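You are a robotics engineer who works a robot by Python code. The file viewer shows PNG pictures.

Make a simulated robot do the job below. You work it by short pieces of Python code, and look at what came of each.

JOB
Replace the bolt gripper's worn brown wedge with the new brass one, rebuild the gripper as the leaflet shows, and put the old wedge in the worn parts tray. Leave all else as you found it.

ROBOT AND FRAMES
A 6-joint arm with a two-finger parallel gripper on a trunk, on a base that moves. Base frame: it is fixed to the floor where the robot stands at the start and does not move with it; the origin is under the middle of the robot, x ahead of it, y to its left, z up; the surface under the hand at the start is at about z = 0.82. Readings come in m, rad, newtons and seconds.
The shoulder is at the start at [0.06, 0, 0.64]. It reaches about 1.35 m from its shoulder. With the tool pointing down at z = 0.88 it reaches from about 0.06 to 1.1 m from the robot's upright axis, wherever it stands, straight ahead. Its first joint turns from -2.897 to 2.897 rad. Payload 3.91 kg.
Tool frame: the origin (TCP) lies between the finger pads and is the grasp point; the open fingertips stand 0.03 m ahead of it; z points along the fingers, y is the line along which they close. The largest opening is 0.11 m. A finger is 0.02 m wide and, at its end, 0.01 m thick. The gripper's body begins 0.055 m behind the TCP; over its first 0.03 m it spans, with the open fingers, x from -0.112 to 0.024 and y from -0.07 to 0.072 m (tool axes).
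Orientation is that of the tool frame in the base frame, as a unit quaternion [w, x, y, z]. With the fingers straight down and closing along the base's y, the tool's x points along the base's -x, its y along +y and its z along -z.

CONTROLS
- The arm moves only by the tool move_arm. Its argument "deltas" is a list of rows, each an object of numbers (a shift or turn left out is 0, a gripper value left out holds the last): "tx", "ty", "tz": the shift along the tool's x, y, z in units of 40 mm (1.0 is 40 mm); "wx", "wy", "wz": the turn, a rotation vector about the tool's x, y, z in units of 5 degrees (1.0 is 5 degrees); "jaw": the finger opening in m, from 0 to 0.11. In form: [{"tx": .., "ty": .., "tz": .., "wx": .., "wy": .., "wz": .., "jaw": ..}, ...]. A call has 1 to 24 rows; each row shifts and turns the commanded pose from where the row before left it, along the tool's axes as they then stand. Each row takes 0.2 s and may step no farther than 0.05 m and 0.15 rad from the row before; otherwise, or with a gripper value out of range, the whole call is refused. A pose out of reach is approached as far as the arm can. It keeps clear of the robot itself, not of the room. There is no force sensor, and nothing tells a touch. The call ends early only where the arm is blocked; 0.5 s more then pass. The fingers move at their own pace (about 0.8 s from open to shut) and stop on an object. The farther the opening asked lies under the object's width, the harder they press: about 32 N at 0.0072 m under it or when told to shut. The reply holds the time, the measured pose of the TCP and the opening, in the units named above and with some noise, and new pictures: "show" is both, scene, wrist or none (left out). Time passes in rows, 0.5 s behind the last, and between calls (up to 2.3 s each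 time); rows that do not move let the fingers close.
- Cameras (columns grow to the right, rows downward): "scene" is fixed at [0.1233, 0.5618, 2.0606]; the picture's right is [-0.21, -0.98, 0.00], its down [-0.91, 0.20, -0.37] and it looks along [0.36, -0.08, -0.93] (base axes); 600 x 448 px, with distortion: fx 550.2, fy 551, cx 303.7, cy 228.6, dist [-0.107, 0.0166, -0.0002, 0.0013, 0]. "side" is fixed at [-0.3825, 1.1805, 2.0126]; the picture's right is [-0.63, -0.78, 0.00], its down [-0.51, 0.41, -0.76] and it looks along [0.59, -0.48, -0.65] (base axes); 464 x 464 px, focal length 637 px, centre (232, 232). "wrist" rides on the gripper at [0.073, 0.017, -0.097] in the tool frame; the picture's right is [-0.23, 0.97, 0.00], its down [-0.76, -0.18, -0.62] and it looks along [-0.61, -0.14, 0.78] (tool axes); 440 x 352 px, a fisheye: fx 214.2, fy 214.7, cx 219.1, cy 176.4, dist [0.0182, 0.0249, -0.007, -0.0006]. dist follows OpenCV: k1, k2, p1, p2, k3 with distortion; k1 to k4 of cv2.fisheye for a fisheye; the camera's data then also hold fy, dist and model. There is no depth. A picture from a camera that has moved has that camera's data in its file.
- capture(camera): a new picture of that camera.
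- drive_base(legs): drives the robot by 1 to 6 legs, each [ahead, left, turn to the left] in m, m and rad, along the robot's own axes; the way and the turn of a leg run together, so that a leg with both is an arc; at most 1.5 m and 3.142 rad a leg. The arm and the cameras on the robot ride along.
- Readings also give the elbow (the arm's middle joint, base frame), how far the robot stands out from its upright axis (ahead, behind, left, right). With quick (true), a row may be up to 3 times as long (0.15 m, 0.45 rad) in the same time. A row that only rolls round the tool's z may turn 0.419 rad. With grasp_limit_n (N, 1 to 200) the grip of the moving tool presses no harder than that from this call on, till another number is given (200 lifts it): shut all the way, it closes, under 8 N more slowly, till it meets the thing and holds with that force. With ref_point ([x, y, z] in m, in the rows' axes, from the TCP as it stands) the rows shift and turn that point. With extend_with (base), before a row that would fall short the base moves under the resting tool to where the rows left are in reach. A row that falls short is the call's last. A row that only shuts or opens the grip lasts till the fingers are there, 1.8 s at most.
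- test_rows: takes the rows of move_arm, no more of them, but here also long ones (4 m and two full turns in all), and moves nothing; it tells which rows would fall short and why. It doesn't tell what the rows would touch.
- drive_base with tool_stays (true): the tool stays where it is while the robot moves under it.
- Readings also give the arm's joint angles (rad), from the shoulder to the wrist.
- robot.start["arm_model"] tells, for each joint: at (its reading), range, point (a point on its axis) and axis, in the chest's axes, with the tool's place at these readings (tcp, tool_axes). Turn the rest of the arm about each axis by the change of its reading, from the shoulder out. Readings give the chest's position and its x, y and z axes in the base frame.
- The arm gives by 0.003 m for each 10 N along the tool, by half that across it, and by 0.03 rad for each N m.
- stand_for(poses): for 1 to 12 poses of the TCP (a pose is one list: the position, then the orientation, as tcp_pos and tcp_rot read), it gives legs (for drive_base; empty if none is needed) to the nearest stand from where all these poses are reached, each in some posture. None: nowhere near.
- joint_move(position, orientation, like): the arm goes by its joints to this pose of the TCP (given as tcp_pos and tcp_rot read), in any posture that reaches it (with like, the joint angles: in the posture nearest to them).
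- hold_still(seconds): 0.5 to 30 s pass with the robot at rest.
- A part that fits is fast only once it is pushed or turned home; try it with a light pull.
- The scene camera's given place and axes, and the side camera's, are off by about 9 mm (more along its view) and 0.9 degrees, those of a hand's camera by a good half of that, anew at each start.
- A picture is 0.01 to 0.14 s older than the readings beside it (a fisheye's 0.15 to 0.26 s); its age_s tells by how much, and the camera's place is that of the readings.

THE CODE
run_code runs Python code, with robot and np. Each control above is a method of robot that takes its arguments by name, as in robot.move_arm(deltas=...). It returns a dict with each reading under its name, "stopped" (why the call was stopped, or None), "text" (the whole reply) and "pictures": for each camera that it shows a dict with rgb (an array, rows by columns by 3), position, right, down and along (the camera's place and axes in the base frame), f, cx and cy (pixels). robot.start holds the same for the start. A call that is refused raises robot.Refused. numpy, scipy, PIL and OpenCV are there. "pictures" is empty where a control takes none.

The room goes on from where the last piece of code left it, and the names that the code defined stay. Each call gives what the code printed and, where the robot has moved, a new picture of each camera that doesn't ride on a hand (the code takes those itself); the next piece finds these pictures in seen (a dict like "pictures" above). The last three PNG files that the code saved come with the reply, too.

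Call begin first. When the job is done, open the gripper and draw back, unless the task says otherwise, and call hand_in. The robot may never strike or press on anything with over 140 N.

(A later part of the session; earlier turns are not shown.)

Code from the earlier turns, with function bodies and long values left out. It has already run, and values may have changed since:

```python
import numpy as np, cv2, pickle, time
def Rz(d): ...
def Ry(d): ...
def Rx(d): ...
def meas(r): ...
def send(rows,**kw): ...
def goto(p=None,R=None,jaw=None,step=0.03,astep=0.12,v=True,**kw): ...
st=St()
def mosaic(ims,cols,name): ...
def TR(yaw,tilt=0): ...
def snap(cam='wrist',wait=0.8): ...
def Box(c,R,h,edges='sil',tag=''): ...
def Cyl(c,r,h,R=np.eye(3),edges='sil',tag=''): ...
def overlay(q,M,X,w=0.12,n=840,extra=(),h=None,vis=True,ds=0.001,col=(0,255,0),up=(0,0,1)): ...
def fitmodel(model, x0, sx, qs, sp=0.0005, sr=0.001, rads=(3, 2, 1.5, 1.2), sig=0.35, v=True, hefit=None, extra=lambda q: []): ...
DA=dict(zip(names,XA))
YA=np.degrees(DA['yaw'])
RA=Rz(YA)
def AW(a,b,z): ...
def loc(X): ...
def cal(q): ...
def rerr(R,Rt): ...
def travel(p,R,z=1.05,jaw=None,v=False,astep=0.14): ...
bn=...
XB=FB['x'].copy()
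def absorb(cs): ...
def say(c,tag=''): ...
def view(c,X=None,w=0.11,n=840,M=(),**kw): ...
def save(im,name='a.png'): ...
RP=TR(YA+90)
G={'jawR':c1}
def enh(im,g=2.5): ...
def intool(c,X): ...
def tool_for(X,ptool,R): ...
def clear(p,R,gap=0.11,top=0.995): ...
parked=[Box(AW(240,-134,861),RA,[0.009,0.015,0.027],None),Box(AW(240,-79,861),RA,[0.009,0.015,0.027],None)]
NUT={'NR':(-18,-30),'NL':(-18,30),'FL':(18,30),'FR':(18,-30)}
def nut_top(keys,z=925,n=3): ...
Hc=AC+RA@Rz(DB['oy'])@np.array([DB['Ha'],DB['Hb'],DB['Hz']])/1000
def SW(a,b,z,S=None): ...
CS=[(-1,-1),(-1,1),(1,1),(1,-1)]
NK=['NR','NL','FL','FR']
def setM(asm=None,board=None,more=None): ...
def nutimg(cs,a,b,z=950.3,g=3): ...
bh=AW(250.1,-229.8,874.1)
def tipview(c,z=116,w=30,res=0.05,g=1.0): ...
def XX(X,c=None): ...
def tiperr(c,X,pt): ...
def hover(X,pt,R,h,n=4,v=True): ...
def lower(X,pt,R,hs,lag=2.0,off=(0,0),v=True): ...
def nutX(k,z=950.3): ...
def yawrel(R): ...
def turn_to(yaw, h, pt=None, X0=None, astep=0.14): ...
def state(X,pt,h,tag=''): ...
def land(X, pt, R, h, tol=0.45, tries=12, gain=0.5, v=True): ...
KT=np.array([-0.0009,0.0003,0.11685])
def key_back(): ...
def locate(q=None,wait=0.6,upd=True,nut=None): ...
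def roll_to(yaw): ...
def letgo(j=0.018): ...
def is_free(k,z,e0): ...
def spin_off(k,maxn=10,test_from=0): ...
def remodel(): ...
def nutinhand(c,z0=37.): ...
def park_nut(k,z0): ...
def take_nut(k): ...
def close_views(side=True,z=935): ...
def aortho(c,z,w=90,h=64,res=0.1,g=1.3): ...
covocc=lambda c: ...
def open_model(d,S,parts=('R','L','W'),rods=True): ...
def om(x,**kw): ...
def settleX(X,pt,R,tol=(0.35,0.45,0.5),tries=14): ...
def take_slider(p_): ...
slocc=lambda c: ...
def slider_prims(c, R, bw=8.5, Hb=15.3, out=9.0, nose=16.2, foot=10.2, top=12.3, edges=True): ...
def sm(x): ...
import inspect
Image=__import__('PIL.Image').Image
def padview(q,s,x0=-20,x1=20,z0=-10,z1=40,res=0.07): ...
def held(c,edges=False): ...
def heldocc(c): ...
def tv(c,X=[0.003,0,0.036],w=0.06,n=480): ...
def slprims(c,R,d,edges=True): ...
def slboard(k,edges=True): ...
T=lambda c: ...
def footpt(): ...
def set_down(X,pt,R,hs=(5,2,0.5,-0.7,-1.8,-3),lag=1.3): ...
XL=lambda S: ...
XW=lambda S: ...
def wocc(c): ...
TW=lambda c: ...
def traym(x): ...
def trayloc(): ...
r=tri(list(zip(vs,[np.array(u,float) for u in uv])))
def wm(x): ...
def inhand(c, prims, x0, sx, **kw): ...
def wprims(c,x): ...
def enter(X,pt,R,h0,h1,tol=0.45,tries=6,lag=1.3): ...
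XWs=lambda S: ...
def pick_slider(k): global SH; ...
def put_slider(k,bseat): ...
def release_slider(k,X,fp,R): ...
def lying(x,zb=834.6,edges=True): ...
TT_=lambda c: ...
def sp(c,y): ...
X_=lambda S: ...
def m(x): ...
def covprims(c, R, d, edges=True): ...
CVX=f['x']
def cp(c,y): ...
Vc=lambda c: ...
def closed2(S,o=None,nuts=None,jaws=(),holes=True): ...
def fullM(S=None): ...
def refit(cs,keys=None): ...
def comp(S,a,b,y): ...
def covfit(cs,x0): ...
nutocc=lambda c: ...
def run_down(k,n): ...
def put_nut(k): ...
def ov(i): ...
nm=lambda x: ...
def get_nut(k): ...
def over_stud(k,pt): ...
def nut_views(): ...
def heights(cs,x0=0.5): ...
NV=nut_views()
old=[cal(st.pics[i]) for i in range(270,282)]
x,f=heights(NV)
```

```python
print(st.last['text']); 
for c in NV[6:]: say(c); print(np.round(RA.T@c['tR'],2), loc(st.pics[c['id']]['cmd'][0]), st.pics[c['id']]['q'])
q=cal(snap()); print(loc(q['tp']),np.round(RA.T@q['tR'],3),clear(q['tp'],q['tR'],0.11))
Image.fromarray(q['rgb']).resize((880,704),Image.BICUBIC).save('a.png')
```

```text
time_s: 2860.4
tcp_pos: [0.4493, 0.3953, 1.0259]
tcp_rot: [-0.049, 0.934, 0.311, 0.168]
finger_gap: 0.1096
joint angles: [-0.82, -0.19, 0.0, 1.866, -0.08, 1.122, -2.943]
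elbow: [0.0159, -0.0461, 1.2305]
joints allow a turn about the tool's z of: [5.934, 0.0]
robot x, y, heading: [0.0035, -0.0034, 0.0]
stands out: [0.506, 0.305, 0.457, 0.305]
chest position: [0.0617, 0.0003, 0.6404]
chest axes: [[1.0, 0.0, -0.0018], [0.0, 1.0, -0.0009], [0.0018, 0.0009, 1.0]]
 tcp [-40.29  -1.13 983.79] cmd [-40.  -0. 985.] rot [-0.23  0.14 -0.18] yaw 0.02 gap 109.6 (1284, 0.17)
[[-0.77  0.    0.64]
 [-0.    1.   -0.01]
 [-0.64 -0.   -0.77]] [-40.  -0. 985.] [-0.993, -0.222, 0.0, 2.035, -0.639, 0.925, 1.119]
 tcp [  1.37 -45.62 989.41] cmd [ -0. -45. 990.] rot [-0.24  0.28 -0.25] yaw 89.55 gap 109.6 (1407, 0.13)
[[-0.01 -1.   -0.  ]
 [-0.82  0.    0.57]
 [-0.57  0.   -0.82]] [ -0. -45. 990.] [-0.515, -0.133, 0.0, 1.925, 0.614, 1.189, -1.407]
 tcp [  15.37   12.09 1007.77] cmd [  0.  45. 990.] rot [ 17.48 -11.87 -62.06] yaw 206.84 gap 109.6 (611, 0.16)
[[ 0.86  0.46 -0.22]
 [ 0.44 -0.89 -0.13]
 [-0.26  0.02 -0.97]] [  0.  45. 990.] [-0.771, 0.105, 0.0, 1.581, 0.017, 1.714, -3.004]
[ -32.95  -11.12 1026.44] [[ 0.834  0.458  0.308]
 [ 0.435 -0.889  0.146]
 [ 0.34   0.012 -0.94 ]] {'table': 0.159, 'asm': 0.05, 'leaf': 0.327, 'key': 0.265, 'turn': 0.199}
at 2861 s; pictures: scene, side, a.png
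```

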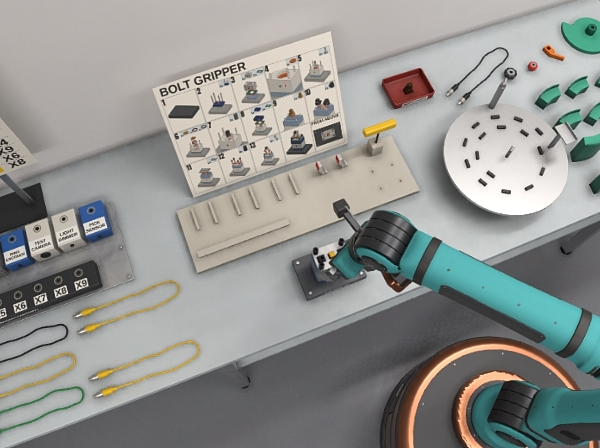

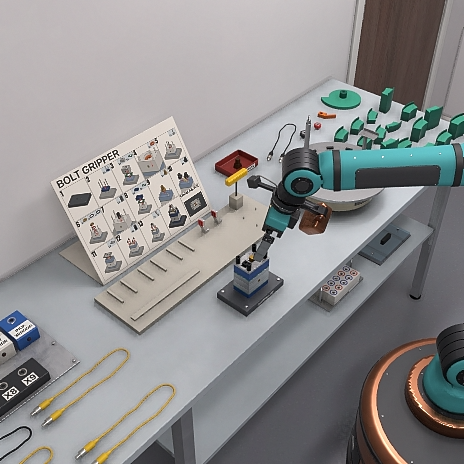

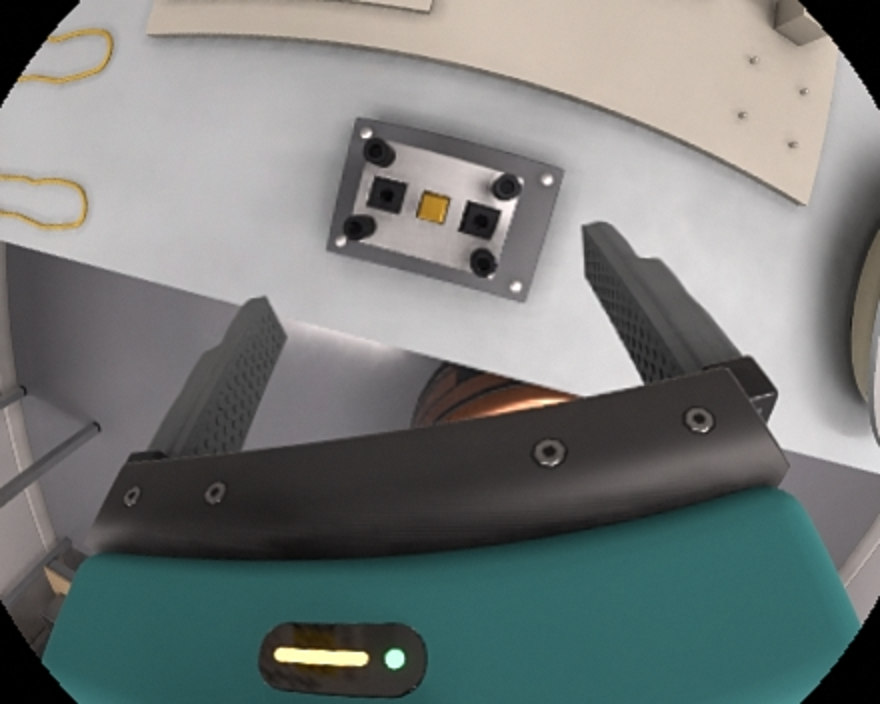

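```python
st.p,st.R=q['tp'].copy(),q['tR'].copy()
r=robot.move_arm(deltas=[{'tz':-0.3,'wz':2.0},{'tz':-0.3,'wz':2.0},{'wz':3.0}]); st.last=r; print(r['text'])
q=cal(snap()); st.p,st.R=q['tp'].copy(),q['tR'].copy(); print(loc(st.p),yawrel(st.R))
_send0=send
def send(rows,**kw):
    r=None
    for i in range(0,len(rows),24):
        r=_send0(rows[i:i+24],**kw); p,R=meas(r)[:2]
        if np.linalg.norm(p-st.p)>0.015 or np.linalg.norm(rerr(R,st.R))>5: raise RuntimeError('pose off: '+r['text'][:300])
    return r
goto(AW(0,0,1040),TR(YA+150),v=False); c=locate(); say(c); absorb([c]); goto(AW(0,0,1030),RP,v=False); c=locate(); say(c); absorb([c]); goto(AW(0,0,1030),RP,v=False); c=locate(); say(c)
```

```text
Traceback (most recent call last):
  File "code165", line 2, in <module>
    r=robot.move_arm(deltas=[{'tz':-0.3,'wz':2.0},{'tz':-0.3,'wz':2.0},{'wz':3.0}]); st.last=r; print(r['text'])
Refused: row 1 steps farther than a row can; nothing moved
at 2861 s; pictures: scene, side
```

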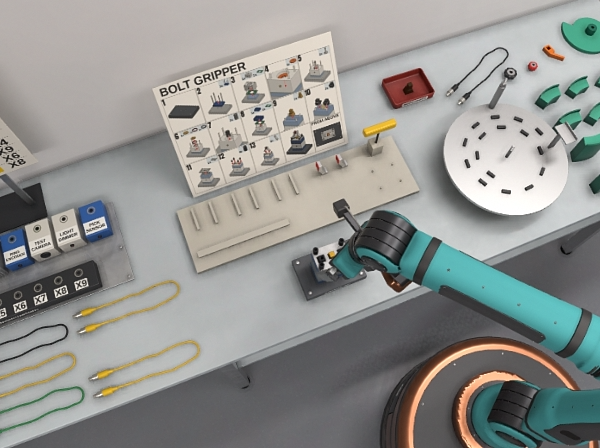

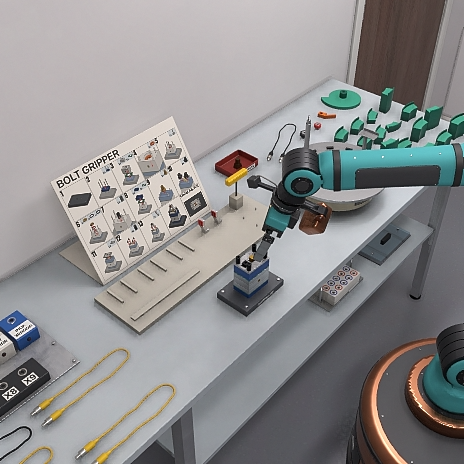

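```python
r=robot.move_arm(deltas=[{'tz':-0.2,'wz':1.5}]*3+[{'wz':1.5}]); st.last=r; print(r['text'])
q=cal(snap()); st.p,st.R=q['tp'].copy(),q['tR'].copy(); print(loc(st.p),yawrel(st.R))
_send0=send
def send(rows,**kw):
    r=None
    for i in range(0,len(rows),24):
        r=_send0(rows[i:i+24],**kw); p,R=meas(r)[:2]
        if np.linalg.norm(p-st.p)>0.015 or np.linalg.norm(rerr(R,st.R))>5: raise RuntimeError('pose off: '+r['text'][:300])
    return r
goto(AW(0,0,1045),TR(YA+150),v=False); c=locate(); say(c); absorb([c]); goto(AW(0,0,1030),RP,v=False); c=locate(); say(c); absorb([c]); goto(AW(0,0,1030),RP,v=False); c=locate(); say(c)
```

```text
time_s: 2862.5
tcp_pos: [0.442, 0.3891, 1.0477]
tcp_rot: [-0.09, 0.983, 0.059, 0.149]
finger_gap: 0.1096
joint angles: [-0.824, -0.204, 0.0, 1.838, -0.084, 1.164, -2.416]
elbow: [0.01, -0.055, 1.2285]
joints allow a turn about the tool's z of: [5.411, -0.524]
robot x, y, heading: [0.0035, -0.0034, 0.0]
stands out: [0.508, 0.305, 0.459, 0.305]
chest position: [0.0616, 0.0002, 0.6404]
chest axes: [[1.0, 0.0, -0.0017], [0.0, 1.0, -0.0008], [0.0017, 0.0008, 1.0]]
[ -40.62  -15.59 1048.1 ] 175.87470539838466
 tcp [  -0.18    0.61 1045.29] cmd [  -0.   -0. 1045.] rot [ 0.13  0.18 -0.13] yaw 149.87 gap 109.6 (1506, 0.13)
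 tcp [  -0.35   -0.62 1030.52] cmd [   0.   -0. 1030.] rot [-0.23  0.04 -0.04] yaw 89.96 gap 109.6 (1308, 0.14)
 tcp [   0.29   -0.73 1030.96] cmd [   0.    0. 1030.] rot [ 0.17 -0.04 -0.05] yaw 89.95 gap 109.6 (1315, 0.15)
at 2870 s; pictures: scene, side
```

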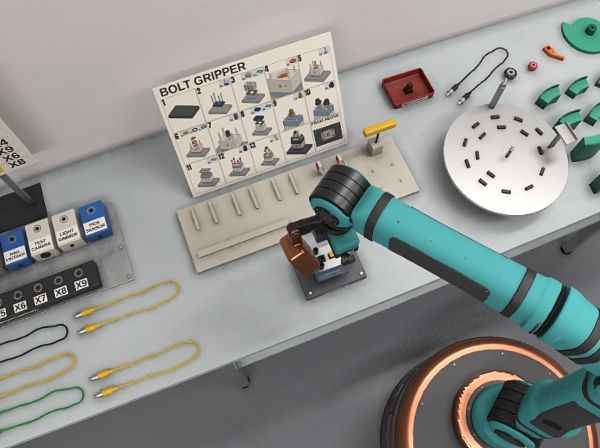

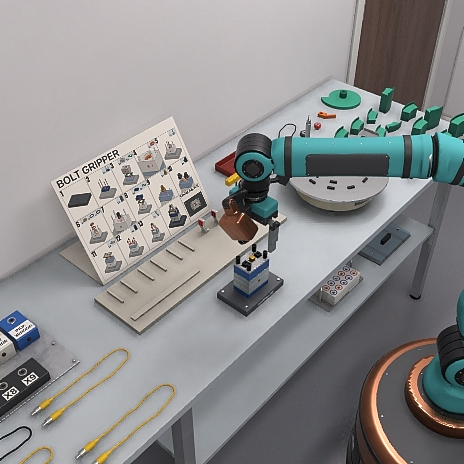

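```python
for k in NK: st.nh[k]=0.98
f=refit(NV[:8]); NT=nut_top(NK); NT0=NT
def hexims(NT,z): return [cv2.resize(nutimg(NT[k],NUT[k][0]*17.91/18,NUT[k][1]*29.89/30,z=z),(450,450)) for k in NK]
oldT={k:[locate(cal(st.pics[i]),upd=False) for i in range(297+3*j,300+3*j)] for j,k in enumerate(NK)}
mosaic(hexims(NT,951.2)+hexims(oldT,950.8),4,'a.png'); print([NT[k][0]['S'].round(2) for k in NK],[oldT[k][0]['S'].round(2) for k in NK])
```

```text
n 8544 mad px 0.14
[ 0.32 -0.42 -1.44] {'ca': -0.26, 'cb': 0.04, 'cy': 0.15, 'ba': -0.04, 'bb': -0.44, 'by': 0.22, 'cz': 931.96, 'Ra': -0.25, 'Rb': -23.57, 'La': -0.35, 'Lb': 22.09, 'Wa': -0.6, 'Wb': -0.68, 'bz': 938.42}
[array([ 0.23, -0.53, -1.4 ]), array([ 0.17, -0.45, -1.54]), array([ 0.32, -0.08, -1.4 ]), array([ 0.26, -0.33, -1.28])] [array([ 0.31, -0.62,  1.51]), array([ 0.33, -0.41,  1.44]), array([ 0.38, -0.15,  1.42]), array([ 0.57, -0.58,  1.55])]
at 2896 s; pictures: scene, side, a.png
```

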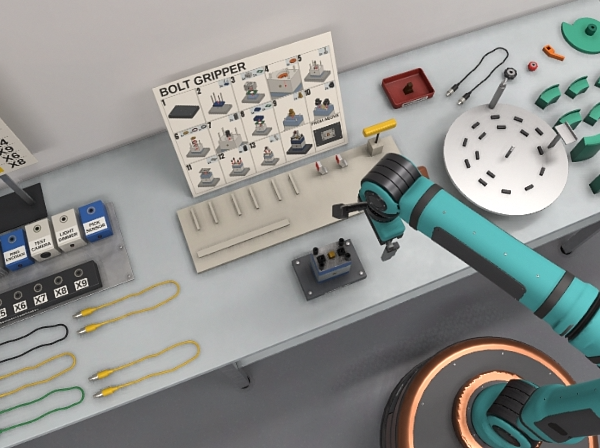

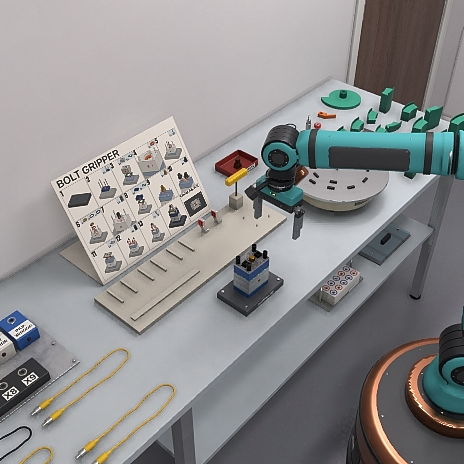

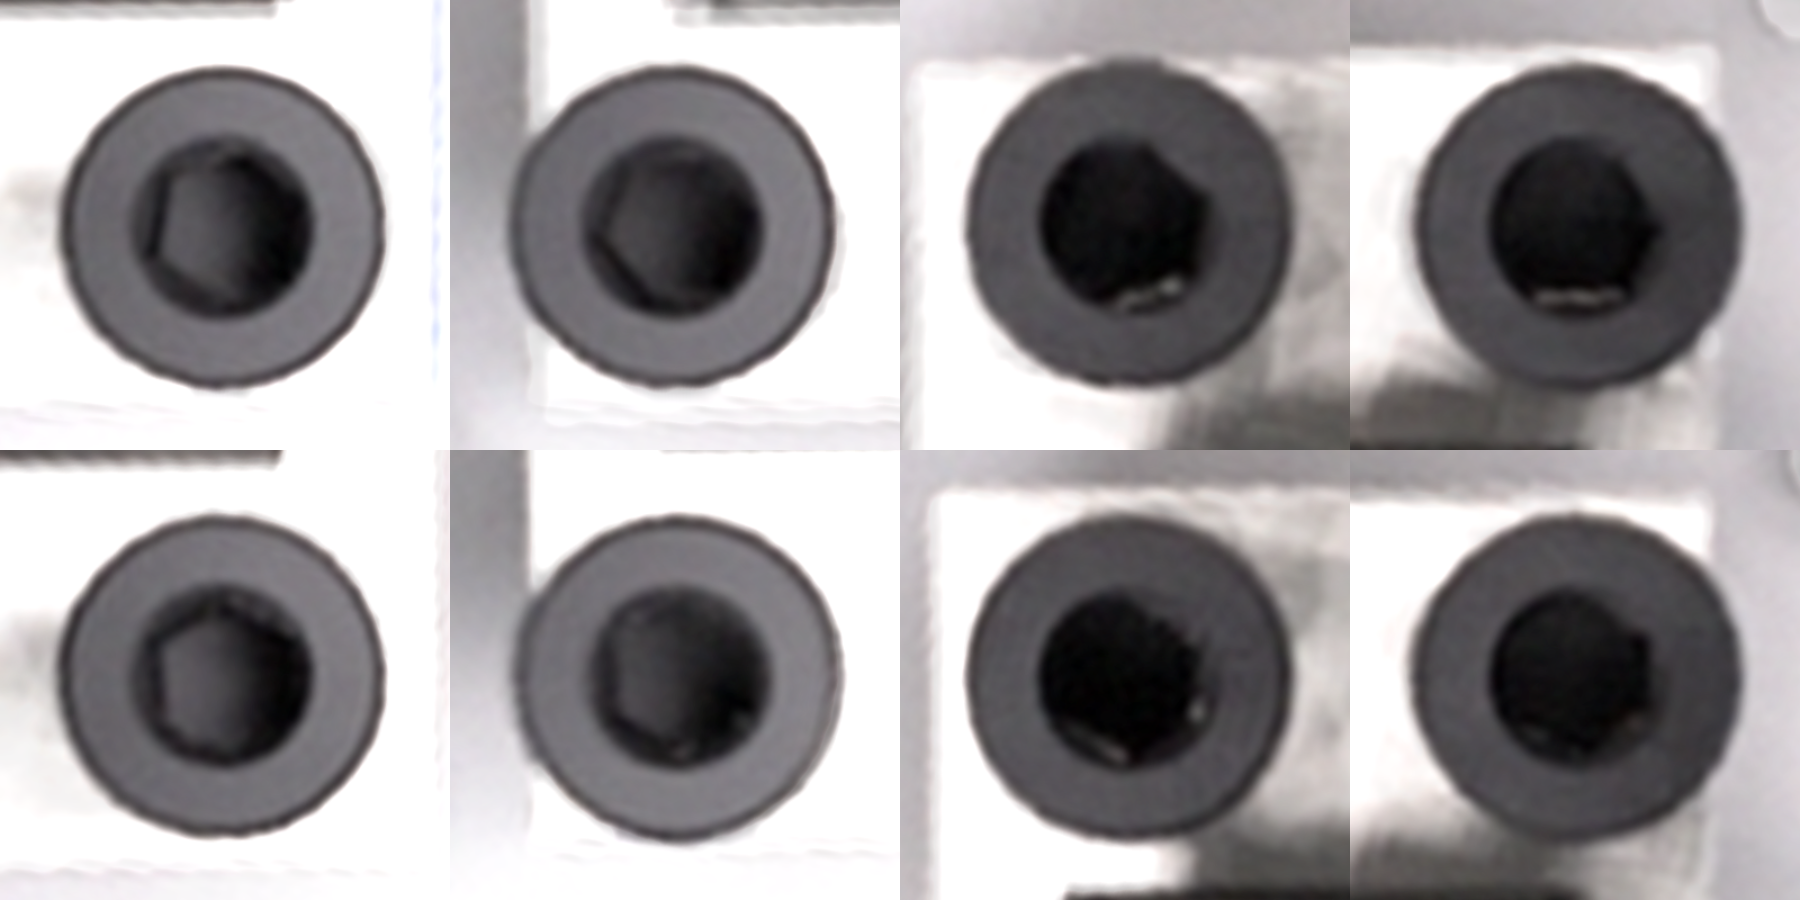

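```python
for i in range(G['key']['id'],G['nutNR']['id']-25):
    P=st.pics[i]; q=cal(P); pc,Rc_=P['cmd']; tip=loc(pc+Rc_@KT)
    if tip[2]<947.5 and abs(tip[0])<30:
        print(i,'nut(%d,%d)'%(round(tip[0]),round(tip[1])),'z %.1f'%tip[2],'yaw %.1f'%yawrel(Rc_),'rotz %.2f'%((RA.T@rerr(q['tR'],Rc_))[2]),'gap %.1f'%(P['gap']*1000))
print(KT,Hc,loc(Hc),loc(G['key']['tp']))
```

```text
341 nut(-17,-32) z 946.8 yaw -88.6 rotz -0.09 gap 17.0
342 nut(-16,-32) z 946.8 yaw -83.6 rotz 0.03 gap 17.0
343 nut(-16,-32) z 945.5 yaw -83.6 rotz 0.02 gap 17.0
344 nut(-16,-32) z 944.3 yaw -83.6 rotz 0.00 gap 17.0
345 nut(-16,-32) z 943.1 yaw -83.6 rotz -0.10 gap 17.0
346 nut(-16,-32) z 944.9 yaw -79.6 rotz 0.00 gap 17.0
347 nut(-16,-32) z 944.9 yaw -75.6 rotz -0.14 gap 17.0
348 nut(-16,-32) z 944.9 yaw -71.6 rotz -0.25 gap 17.0
349 nut(-16,-32) z 944.9 yaw -67.6 rotz -0.34 gap 17.0
350 nut(-16,-32) z 944.9 yaw -63.6 rotz -0.07 gap 17.0
351 nut(-16,-32) z 944.9 yaw -59.6 rotz -0.04 gap 17.0
352 nut(-16,-32) z 944.9 yaw -55.6 rotz -0.23 gap 17.0
353 nut(-16,-32) z 944.9 yaw -51.6 rotz 0.08 gap 17.0
354 nut(-16,-32) z 944.9 yaw -47.6 rotz -0.03 gap 17.0
355 nut(-16,-32) z 944.9 yaw -43.6 rotz -0.11 gap 17.0
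356 nut(-16,-32) z 944.9 yaw -39.6 rotz -0.19 gap 17.0
357 nut(-16,-31) z 944.9 yaw -35.6 rotz -0.17 gap 17.0
358 nut(-15,-31) z 946.1 yaw -5.6 rotz 0.03 gap 17.0
359 nut(-16,-30) z 946.1 yaw 24.4 rotz -0.15 gap 17.0
360 nut(-16,-29) z 946.1 yaw 54.4 rotz 0.05 gap 17.0
361 nut(-17,-29) z 946.1 yaw 84.4 rotz -0.18 gap 17.0
362 nut(-18,-30) z 946.1 yaw 114.4 rotz 0.08 gap 17.0
363 nut(-18,-30) z 946.1 yaw 144.4 rotz -0.20 gap 17.0
364 nut(-18,-31) z 946.1 yaw 174.4 rotz 0.14 gap 17.0
365 nut(-18,-31) z 946.1 yaw 176.4 rotz 0.29 gap 17.0
366 nut(-18,-31) z 945.3 yaw 176.4 rotz 0.29 gap 17.0
398 nut(18,28) z 947.0 yaw -86.6 rotz 0.01 gap 17.0
399 nut(18,28) z 945.9 yaw -86.6 rotz 0.02 gap 17.0
400 nut(18,28) z 945.9 yaw -80.6 rotz -0.35 gap 17.0
401 nut(18,28) z 945.9 yaw -74.6 rotz -0.20 gap 17.0
402 nut(18,28) z 945.9 yaw -68.6 rotz -0.17 gap 17.0
403 nut(19,28) z 945.9 yaw -62.6 rotz -0.14 gap 17.0
404 nut(19,28) z 945.9 yaw -56.6 rotz -0.25 gap 17.0
405 nut(19,29) z 945.9 yaw -50.6 rotz -0.16 gap 17.0
406 nut(19,29) z 945.9 yaw -20.6 rotz -0.32 gap 17.0
407 nut(19,30) z 945.9 yaw 9.4 rotz -0.11 gap 17.0
408 nut(19,31) z 945.9 yaw 39.4 rotz 0.01 gap 17.0
409 nut(18,31) z 945.9 yaw 69.4 rotz -0.21 gap 17.0
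410 nut(17,31) z 945.9 yaw 99.4 rotz -0.20 gap 17.0
419 nut(-18,29) z 947.0 yaw -87.1 rotz 0.13 gap 17.0
420 nut(-18,29) z 945.9 yaw -87.1 rotz 0.17 gap 17.0
421 nut(-18,29) z 945.9 yaw -81.1 rotz 0.23 gap 17.0
422 nut(-18,29) z 945.9 yaw -75.1 rotz 0.16 gap 17.0
423 nut(-18,29) z 945.9 yaw -69.1 rotz 0.03 gap 17.0
424 nut(-18,29) z 945.9 yaw -63.1 rotz 0.09 gap 17.0
425 nut(-18,29) z 945.9 yaw -57.1 rotz -0.01 gap 17.0
426 nut(-18,29) z 945.9 yaw -51.1 rotz 0.09 gap 17.0
427 nut(-18,29) z 945.9 yaw -21.1 rotz 0.03 gap 17.0
428 nut(-18,30) z 945.9 yaw 8.9 rotz 0.19 gap 17.0
429 nut(-18,30) z 945.9 yaw 38.9 rotz 0.16 gap 17.0
430 nut(-18,30) z 945.9 yaw 68.9 rotz 0.19 gap 17.0
431 nut(-18,30) z 945.9 yaw 98.9 rotz 0.28 gap 17.0
432 nut(-19,29) z 945.9 yaw 128.9 rotz 0.32 gap 17.0
440 nut(18,-30) z 947.0 yaw -82.2 rotz 0.17 gap 17.0
441 nut(18,-30) z 947.0 yaw -77.2 rotz 0.10 gap 17.0
450 nut(19,-31) z 947.0 yaw -86.7 rotz 0.12 gap 17.0
451 nut(19,-31) z 945.9 yaw -86.7 rotz 0.04 gap 17.0
452 nut(19,-31) z 945.9 yaw -80.7 rotz -0.02 gap 17.0
453 nut(19,-31) z 945.9 yaw -74.7 rotz 0.03 gap 17.0
454 nut(19,-30) z 945.9 yaw -68.7 rotz 0.03 gap 17.0
455 nut(19,-30) z 945.9 yaw -62.7 rotz -0.01 gap 17.0
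456 nut(19,-30) z 945.9 yaw -56.7 rotz -0.14 gap 17.0
457 nut(19,-30) z 945.9 yaw -50.7 rotz -0.08 gap 17.0
458 nut(19,-30) z 945.9 yaw -20.7 rotz -0.08 gap 17.0
459 nut(19,-30) z 945.9 yaw 9.3 rotz -0.07 gap 17.0
460 nut(19,-30) z 945.9 yaw 39.3 rotz 0.27 gap 17.0
461 nut(18,-30) z 945.9 yaw 69.3 rotz -0.03 gap 17.0
462 nut(18,-30) z 945.9 yaw 99.3 rotz -0.11 gap 17.0
463 nut(18,-30) z 945.9 yaw 129.3 rotz 0.09 gap 17.0
479 nut(4,35) z 809.9 yaw 90.0 rotz -0.17 gap 109.9
480 nut(4,34) z 807.1 yaw 90.0 rotz -0.28 gap 109.9
481 nut(1,94) z 809.0 yaw 90.0 rotz -0.18 gap 109.9
482 nut(1,93) z 809.8 yaw 90.0 rotz -0.21 gap 109.9
483 nut(-2,-33) z 806.9 yaw -90.0 rotz 0.12 gap 109.9
484 nut(-3,-33) z 806.5 yaw -90.0 rotz -0.01 gap 109.9
485 nut(-1,-93) z 806.2 yaw -90.0 rotz 0.03 gap 109.9
486 nut(-1,-91) z 808.5 yaw -90.0 rotz 0.13 gap 109.9
487 nut(-18,-31) z 878.1 yaw -122.0 rotz -0.20 gap 17.7
488 nut(-18,-31) z 873.1 yaw -122.0 rotz 0.37 gap 17.7
489 nut(-17,-32) z 854.1 yaw -122.0 rotz -0.20 gap 17.7
490 nut(-17,-32) z 854.1 yaw -122.0 rotz -0.15 gap 17.7
[-0.0009  0.0003  0.1168] [0.7659 0.2293 0.9406] [ 251.2  -226.83  940.61] [ 251.02 -226.13  950.84]
at 2896 s; pictures: none, as the robot has not moved
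```

```python
keyocc=[Box(Hc,RA,[0.012,0.045,0.012],None),Cyl(bh,0.004,0.06,edges=None)]
def remodel():
    more=list(parked)+(keyocc if st.keyin else [])
    more+=[Cyl(AW(*v,834.6),0.00572,0.019,edges=None) for v in st.stand.values()]+list(getattr(st,'loose',{}).values())
    setM(more=more)
st.keyin=True; remodel()
KV=[]
for yaw,tilt,p_ in ((0,35,(200,-227,985)),(90,30,(251,-250,1000)),(90,0,(251,-227,1000))):
    R=TR(YA+yaw,tilt); print(clear(AW(*p_),R,0.11)); travel(AW(*p_),R,z=1.04); KV.append(locate())
st.keyin=False; remodel(); base=fullM(); d0=dict(zip(bn,XB))
def keym(x):
    Rk=RA@Rx(x[3])@Ry(x[4])@Rz(x[5]); c=AW(*x[:3])
    return [Box(c,Rk,np.array([d0['Hw'],d0['Hl'],d0['Hh']])/1000,'sil','handle'),Cyl(c-Rk[:,2]*0.068,d0['sr']/1000,0.058,Rk,'sil','shaft')]
f=fitmodel(lambda x:keym(x)+base,np.array([251,-228,940.6,-0.8,0.3,0]),np.array([2,2,1,1.5,1.5,3.]),KV,rads=(5,4,3,2,1.5,1.2)); KX=f['x']; print(KX.round(2))
mosaic([overlay(c,keym(KX),AW(251,-228,915),w=0.14,n=600) for c in f['cams']],3,'a.png')
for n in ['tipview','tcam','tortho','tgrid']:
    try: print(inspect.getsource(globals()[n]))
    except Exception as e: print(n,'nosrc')
```

```text
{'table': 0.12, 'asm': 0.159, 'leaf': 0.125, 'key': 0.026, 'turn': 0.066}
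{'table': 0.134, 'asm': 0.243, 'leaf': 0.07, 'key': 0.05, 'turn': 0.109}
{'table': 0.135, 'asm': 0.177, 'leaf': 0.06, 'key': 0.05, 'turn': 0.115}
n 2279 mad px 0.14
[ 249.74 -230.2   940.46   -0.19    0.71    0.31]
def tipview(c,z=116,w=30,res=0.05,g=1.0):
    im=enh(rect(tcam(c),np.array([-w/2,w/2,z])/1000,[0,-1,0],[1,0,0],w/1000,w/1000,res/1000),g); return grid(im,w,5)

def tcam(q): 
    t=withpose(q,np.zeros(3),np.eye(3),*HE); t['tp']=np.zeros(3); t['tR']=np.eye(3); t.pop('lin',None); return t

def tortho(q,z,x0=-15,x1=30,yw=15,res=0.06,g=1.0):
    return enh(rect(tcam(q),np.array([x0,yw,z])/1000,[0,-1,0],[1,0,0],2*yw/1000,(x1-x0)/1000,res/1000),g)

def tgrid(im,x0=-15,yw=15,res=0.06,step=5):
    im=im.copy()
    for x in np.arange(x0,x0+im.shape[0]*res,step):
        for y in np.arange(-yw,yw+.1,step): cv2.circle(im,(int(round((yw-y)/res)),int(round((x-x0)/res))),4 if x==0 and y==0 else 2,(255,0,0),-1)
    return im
at 2907 s; pictures: scene, side, a.png
```

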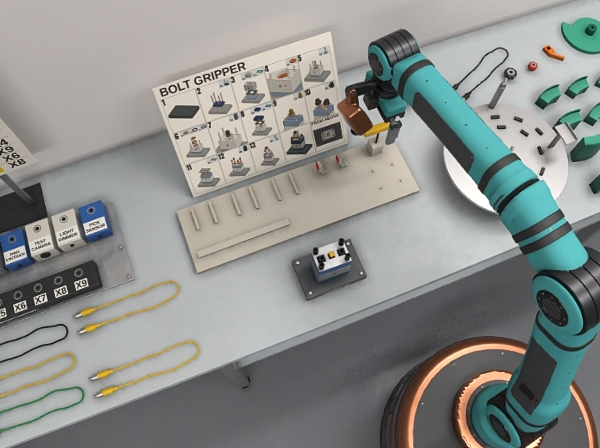

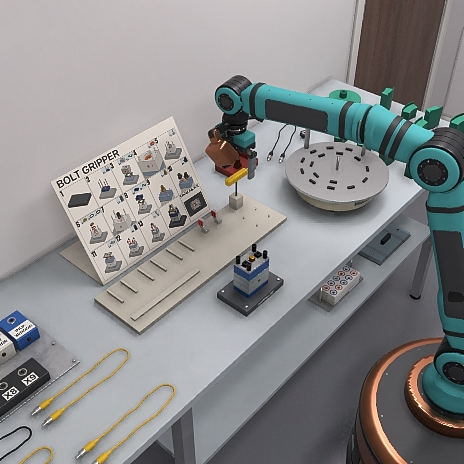

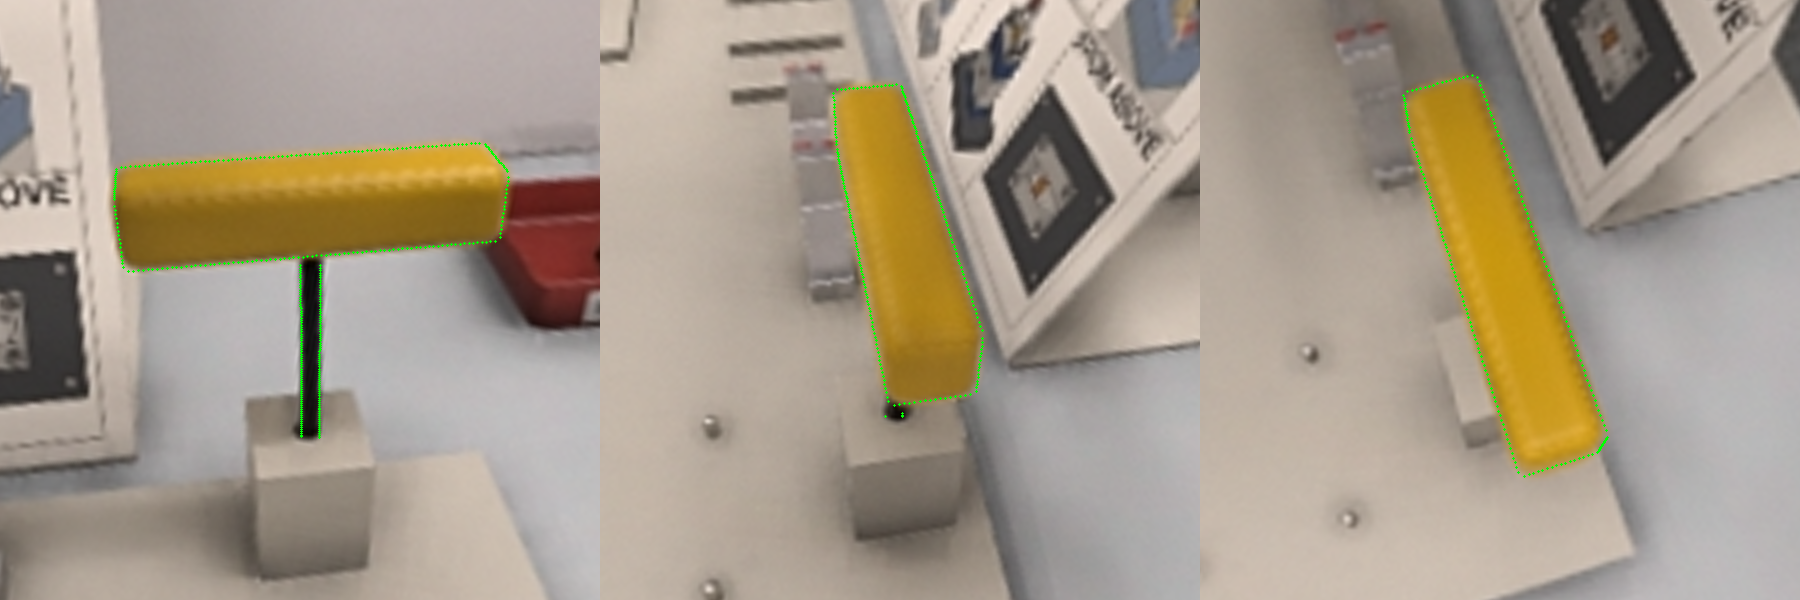

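```python
m0=list(st.more); setM(more=m0+keym(KX))
Xk=AW(*KX[:3]); KP=np.array([0,0.0003,0.010]); Rk=TR(YA+90+KX[5])
send([{'jaw':0.03}],grasp_limit_n=200); goto(tool_for(Xk,KP,Rk)+[0,0,0.034],Rk,v=False)
c=hover(Xk,KP,Rk,30,2); c,ok=lower(Xk,KP,Rk,[24,15,7,2],lag=2); assert ok; c=settleX(Xk,KP,Rk,tol=(0.5,0.35,0.5))
send([{'jaw':0.0}]); c=locate(); say(c,'closed'); G['key2']=c; print('handle in tool',intool(c,Xk)*1000,'hole in tool',intool(c,bh)*1000)
setM(more=m0)
kocc=lambda c:[Box(c['tp']+c['tR']@[0,0,0.010],c['tR'],[0.043,0.010,0.010],None),Cyl(c['tp']+c['tR']@[0,0,0.118],0.004,0.10,R=c['tR']@Rx(180),edges=None)]
st.extra=kocc
for dz in (3,10,15,15,10):
    goto(st.p+[0,0,dz/1000],v=False,step=0.005); c=locate(); say(c); assert c['gap']>0.016 and (st.p-c['tp'])[2]<0.0025
G['key2_up']=c
mosaic([tipview(cal(st.pics[i]),z=116.8) for i in (322,445,c['id'])],3,'a.png'); print([loc(cal(st.pics[i])['tp']) for i in (322,445)])
```

```text
hover mean [-0.83 -0.51 -0.15] sd [0.33 0.2  0.44] rot [ 0.23 -0.31 -0.23] 376 [0.08 0.15 0.19] S [ 0.37 -0.48 -1.25]
h 24 tip [-0.57 -0.66 25.09] lag 1.1 rot [ 0.16 -0.34 -0.28] gap 29.8 S [ 0.37 -0.48 -1.25]
h 15 tip [ 0.58 -0.46 14.25] lag -0.8 rot [ 0.18 -0.28 -0.26] gap 29.8 S [ 0.37 -0.48 -1.25]
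h 7 tip [0.26 0.13 7.02] lag 0.0 rot [ 0.18 -0.29 -0.2 ] gap 29.8 S [ 0.37 -0.48 -1.25]
h 2 tip [ 0.78 -0.17  1.32] lag -0.7 rot [ 0.26 -0.24 -0.27] gap 29.8 S [ 0.37 -0.48 -1.25]
settle(8) [-0.37 -0.07  0.28] rot [ 0.2  -0.19 -0.27] S [ 0.37 -0.48 -1.25]
closed tcp [ 249.98 -230.09  951.2 ] cmd [ 249.89 -230.23  950.57] rot [ 0.08 -0.04 -0.25] yaw 90.07 gap 17.2 (305, 0.16)
handle in tool [ 0.131   0.2509 10.7424] hole in tool [-0.1745 -0.0546 77.1041]
 tcp [ 249.06 -229.81  953.23] cmd [ 249.89 -230.23  953.57] rot [ 0.08 -0.26 -0.25] yaw 90.06 gap 17.2 (245, 0.1)
 tcp [ 249.01 -230.24  963.16] cmd [ 249.89 -230.23  963.57] rot [ 0.19 -0.26 -0.24] yaw 90.07 gap 17.2 (256, 0.11)
 tcp [ 249.55 -231.48  978.13] cmd [ 249.89 -230.23  978.57] rot [ 0.64 -0.21 -0.23] yaw 90.08 gap 17.2 (269, 0.13)
 tcp [ 248.86 -231.58  993.35] cmd [ 249.89 -230.23  993.57] rot [ 0.11 -0.32 -0.2 ] yaw 90.11 gap 17.2 (288, 0.12)
 tcp [ 248.96 -231.27 1003.2 ] cmd [ 249.89 -230.23 1003.57] rot [ 0.17 -0.19 -0.27] yaw 90.04 gap 17.2 (304, 0.13)
[array([ 215.26, -224.52, 1025.15]), array([  18.64,  -28.35, 1068.3 ])]
at 2939 s; pictures: scene, side, a.png
```

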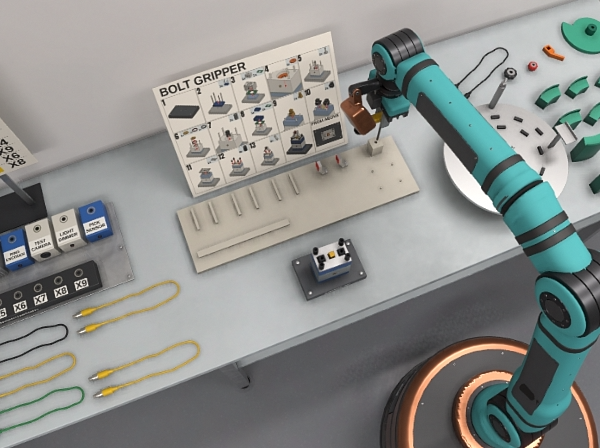

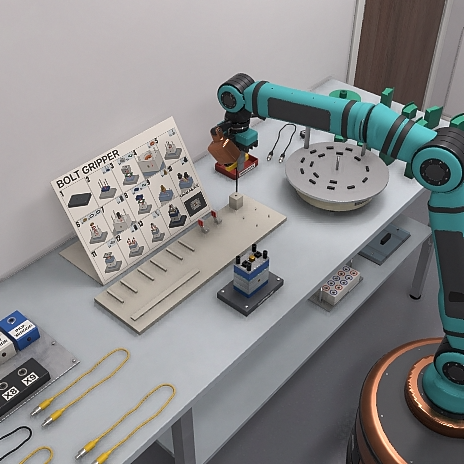

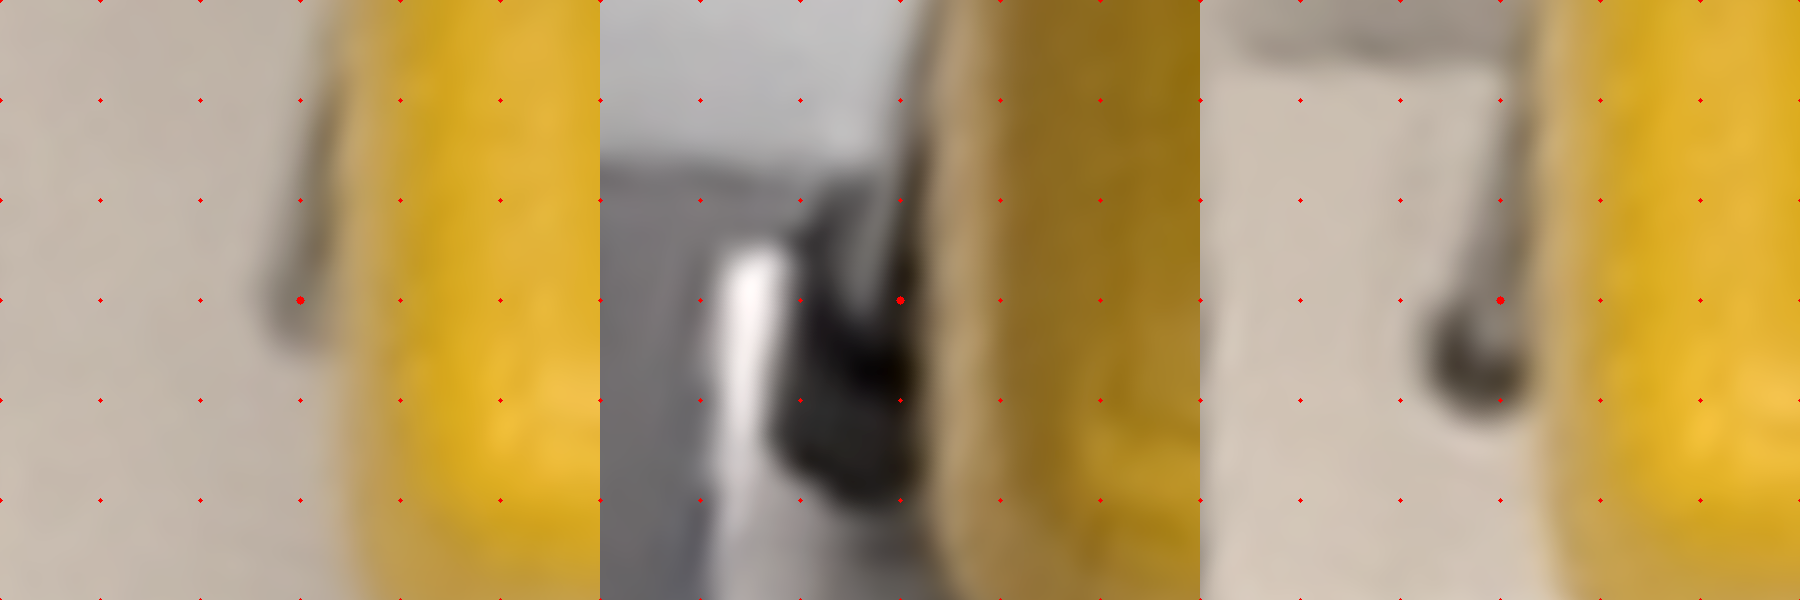

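```python
goto(AW(205,-215,1005),Rk,v=False,step=0.012); cs=[locate() for i in range(3)]
im=np.mean([tipview(c,z=117.3,w=20,res=0.03).astype(float) for c in cs],0).astype(np.uint8)
mosaic([enh(tipview(cal(st.pics[322]),z=116.8,w=20,res=0.03),1.0),im],2,'a.png')
```

```text
at 2942 s; pictures: scene, side, a.png
```

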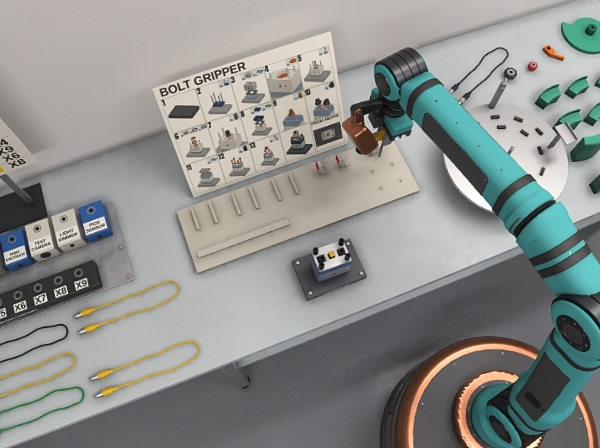

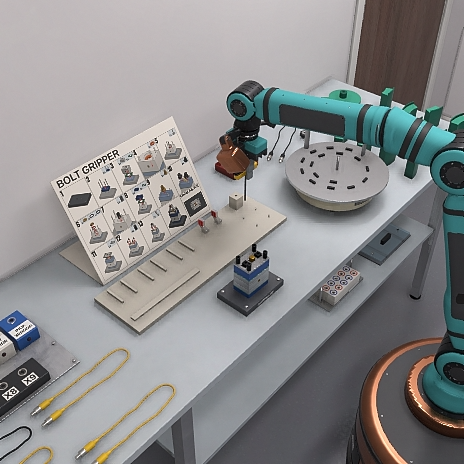

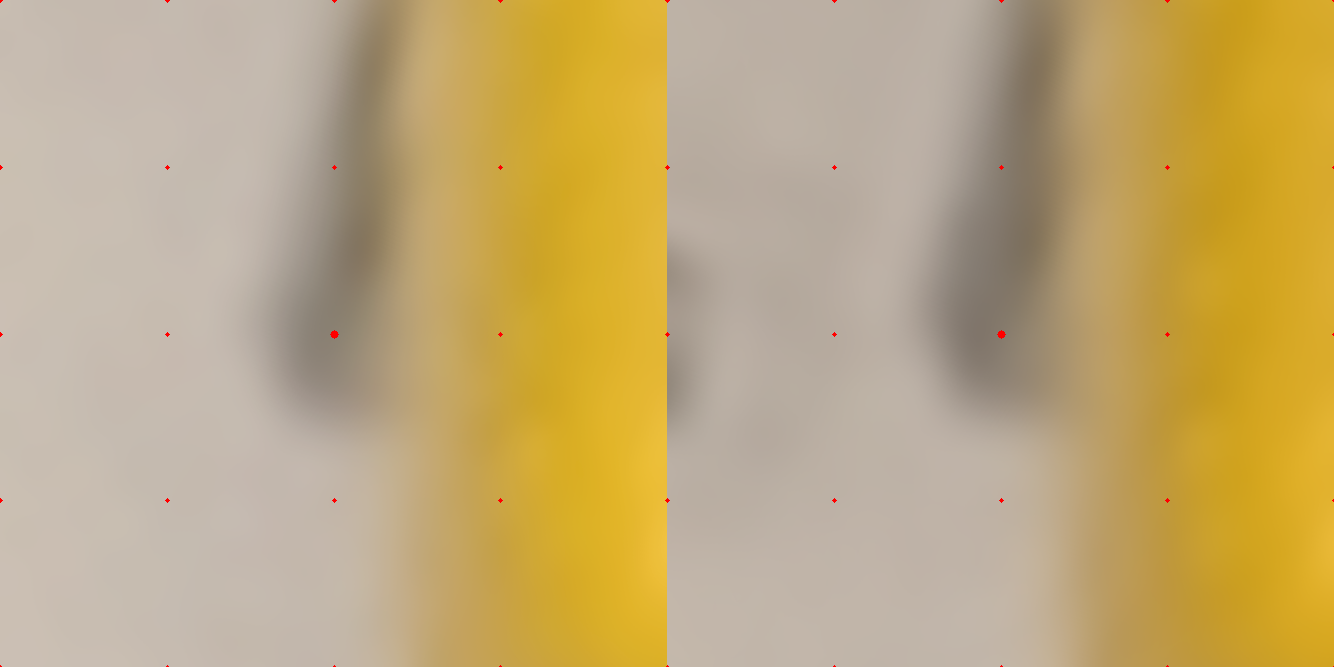

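```python
KT=np.array([0.0,0.0001,0.1173]); PH=dict(NR=9,NL=24,FL=10,FR=30)
def key_in2(k,yaw,depth=4.2):
    X=nutX(k,950.3+st.nh[k]-0.58); R=TR(YA+yaw)
    if np.linalg.norm((st.p-XX(X))[:2])>0.006 or abs(yawrel(st.R)-yaw)>30: travel(tool_for(XX(X),KT,R)+[0,0,0.012],R,z=1.085)
    c=hover(X,KT,R,3,2); y=yaw
    for attempt in range(4):
        land(X,KT,st.R,1.3)
        c,ok=lower(X,KT,st.R,[-1.5],v=False); e=tiperr(c,X,KT); print('entry',e.round(2))
        if e[2]>-0.35: turn_to(y,3); continue
        turn_to(y,-3.0); c,e,r=state(X,KT,-3.0,'push')
        for i in range(14):
            if e[2]<-2.1 or e[2]>-0.3: break
            y-=5; turn_to(y,-3.0); c,e,r=state(X,KT,-3.0,'seek')
        if e[2]<-2.1: break
        turn_to(y,3)
    else: raise RuntimeError('key did not enter')
    turn_to(y,-depth); c,e,r=state(X,KT,-depth,'seated'); return X,y,r[2],c['gap']
def key_turn(X,y,r0,g0,total=200,step=4,h=-4.2,lim=0.6):
    y0=y; log=[]
    while y>y0-total and y-step>-122:
        y-=step; turn_to(y,h); c=locate(); e=tiperr(c,X,KT); r=RA.T@rerr(c['tR'],st.R); log.append((y0-y,r[2]-r0,c['gap']*1000,c['S'][2],e[2]))
        if r[2]-r0>lim or c['gap']>g0+0.0004 or e[2]>-2.2 or abs(c['S'][2])>4: break
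    print(' '.join('%d:%.2f'%(l[0],l[1]) for l in log)); print('last',np.round(log[-3:],2)); return y,c
k='NR'; X,y,r0,g0=key_in2(k,151+st.S[2]-PH[k]); y1,c=key_turn(X,y,r0,g0,total=60)
save(enh(view(c,X=XX(X),w=0.08,n=600),1.5),'a.png')
```

```text
hover mean [0.36 0.44 0.68] sd [0.41 0.15 0.1 ] rot [ 0.04 -0.3  -0.26] 1412 [0.18 0.21 0.21] S [ 0.15 -0.62 -1.52]
land(4) [ 0.03 -0.23  0.37]
entry [ 0.28 -1.45  0.36]
land(2) [ 0.09 -0.19 -0.05]
entry [-0.41 -0.03 -1.79]
push yaw 140.8 tip [-0.46 -0.18 -3.5 ] lag -0.5 rot [ 0.09 -0.29 -0.28] gap 17.2 S [ 0.13 -0.64 -1.48]
seated yaw 140.8 tip [-0.57 -0.24 -4.03] lag 0.2 rot [ 0.21 -0.44 -0.29] gap 17.2 S [ 0.09 -0.49 -1.55]
4:0.04 8:0.11 12:0.19 16:0.32 20:0.34 24:0.35 28:0.43 32:0.12 36:0.24 40:0.35 44:0.02 48:0.17 52:0.34 56:0.42 60:0.10
last [[52.    0.34 17.2  -0.57 -4.57]
 [56.    0.42 17.2  -0.69 -4.41]
 [60.    0.1  17.2  -0.89 -4.72]]
at 2980 s; pictures: scene, side, a.png
```

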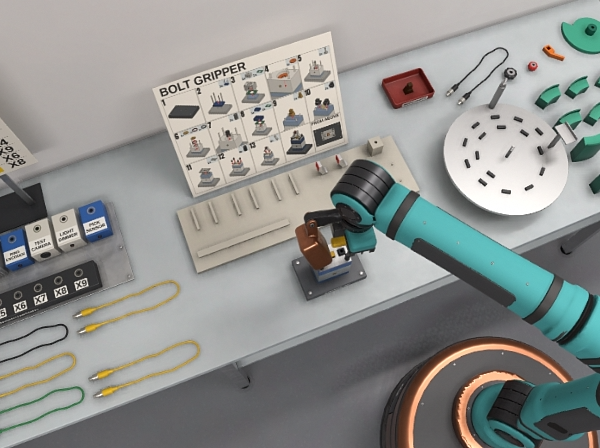

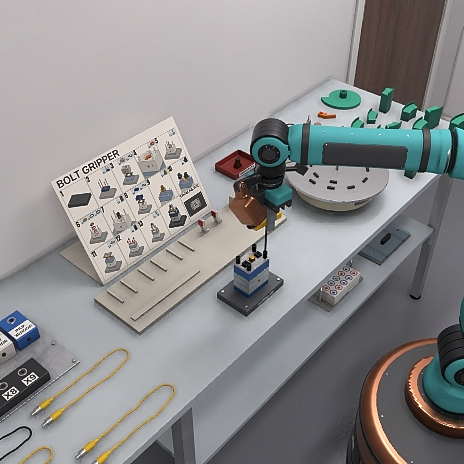

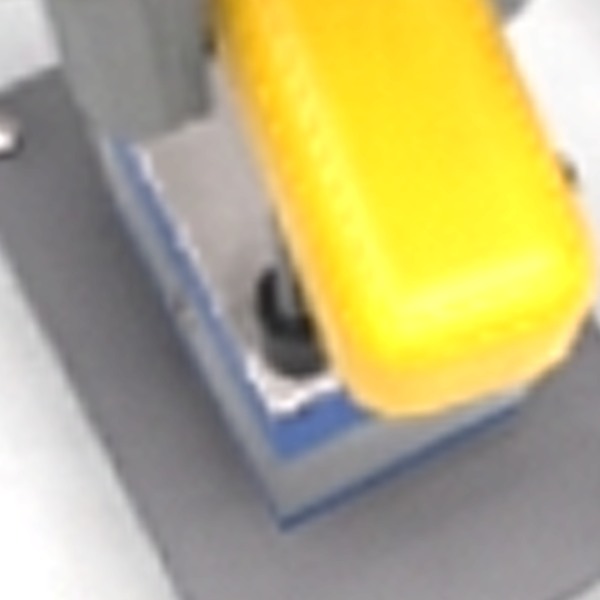

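```python
y2,c=key_turn(X,y1,r0,g0,total=150,lim=0.75); print(y-y2)
save(enh(view(c,X=XX(X),w=0.08,n=600),1.5),'a.png')
```

```text
4:0.28 8:0.33 12:-0.07 16:0.18 20:0.05 24:0.20 28:0.08 32:0.03 36:0.23 40:-0.05 44:0.27 48:0.11 52:0.33 56:0.25 60:0.39 64:0.27 68:0.16 72:0.20 76:0.44 80:0.36 84:0.25 88:0.32 92:0.21 96:0.41 100:0.38 104:0.17 108:0.25 112:0.47 116:0.24 120:0.34 124:0.61 128:0.35 132:0.31 136:0.45 140:0.28 144:0.47 148:0.21 152:0.41
last [[144.     0.47  17.2   -1.43  -4.77]
 [148.     0.21  17.2   -1.48  -4.91]
 [152.     0.41  17.2   -1.57  -4.64]]
212.0
at 3031 s; pictures: scene, side, a.png
```

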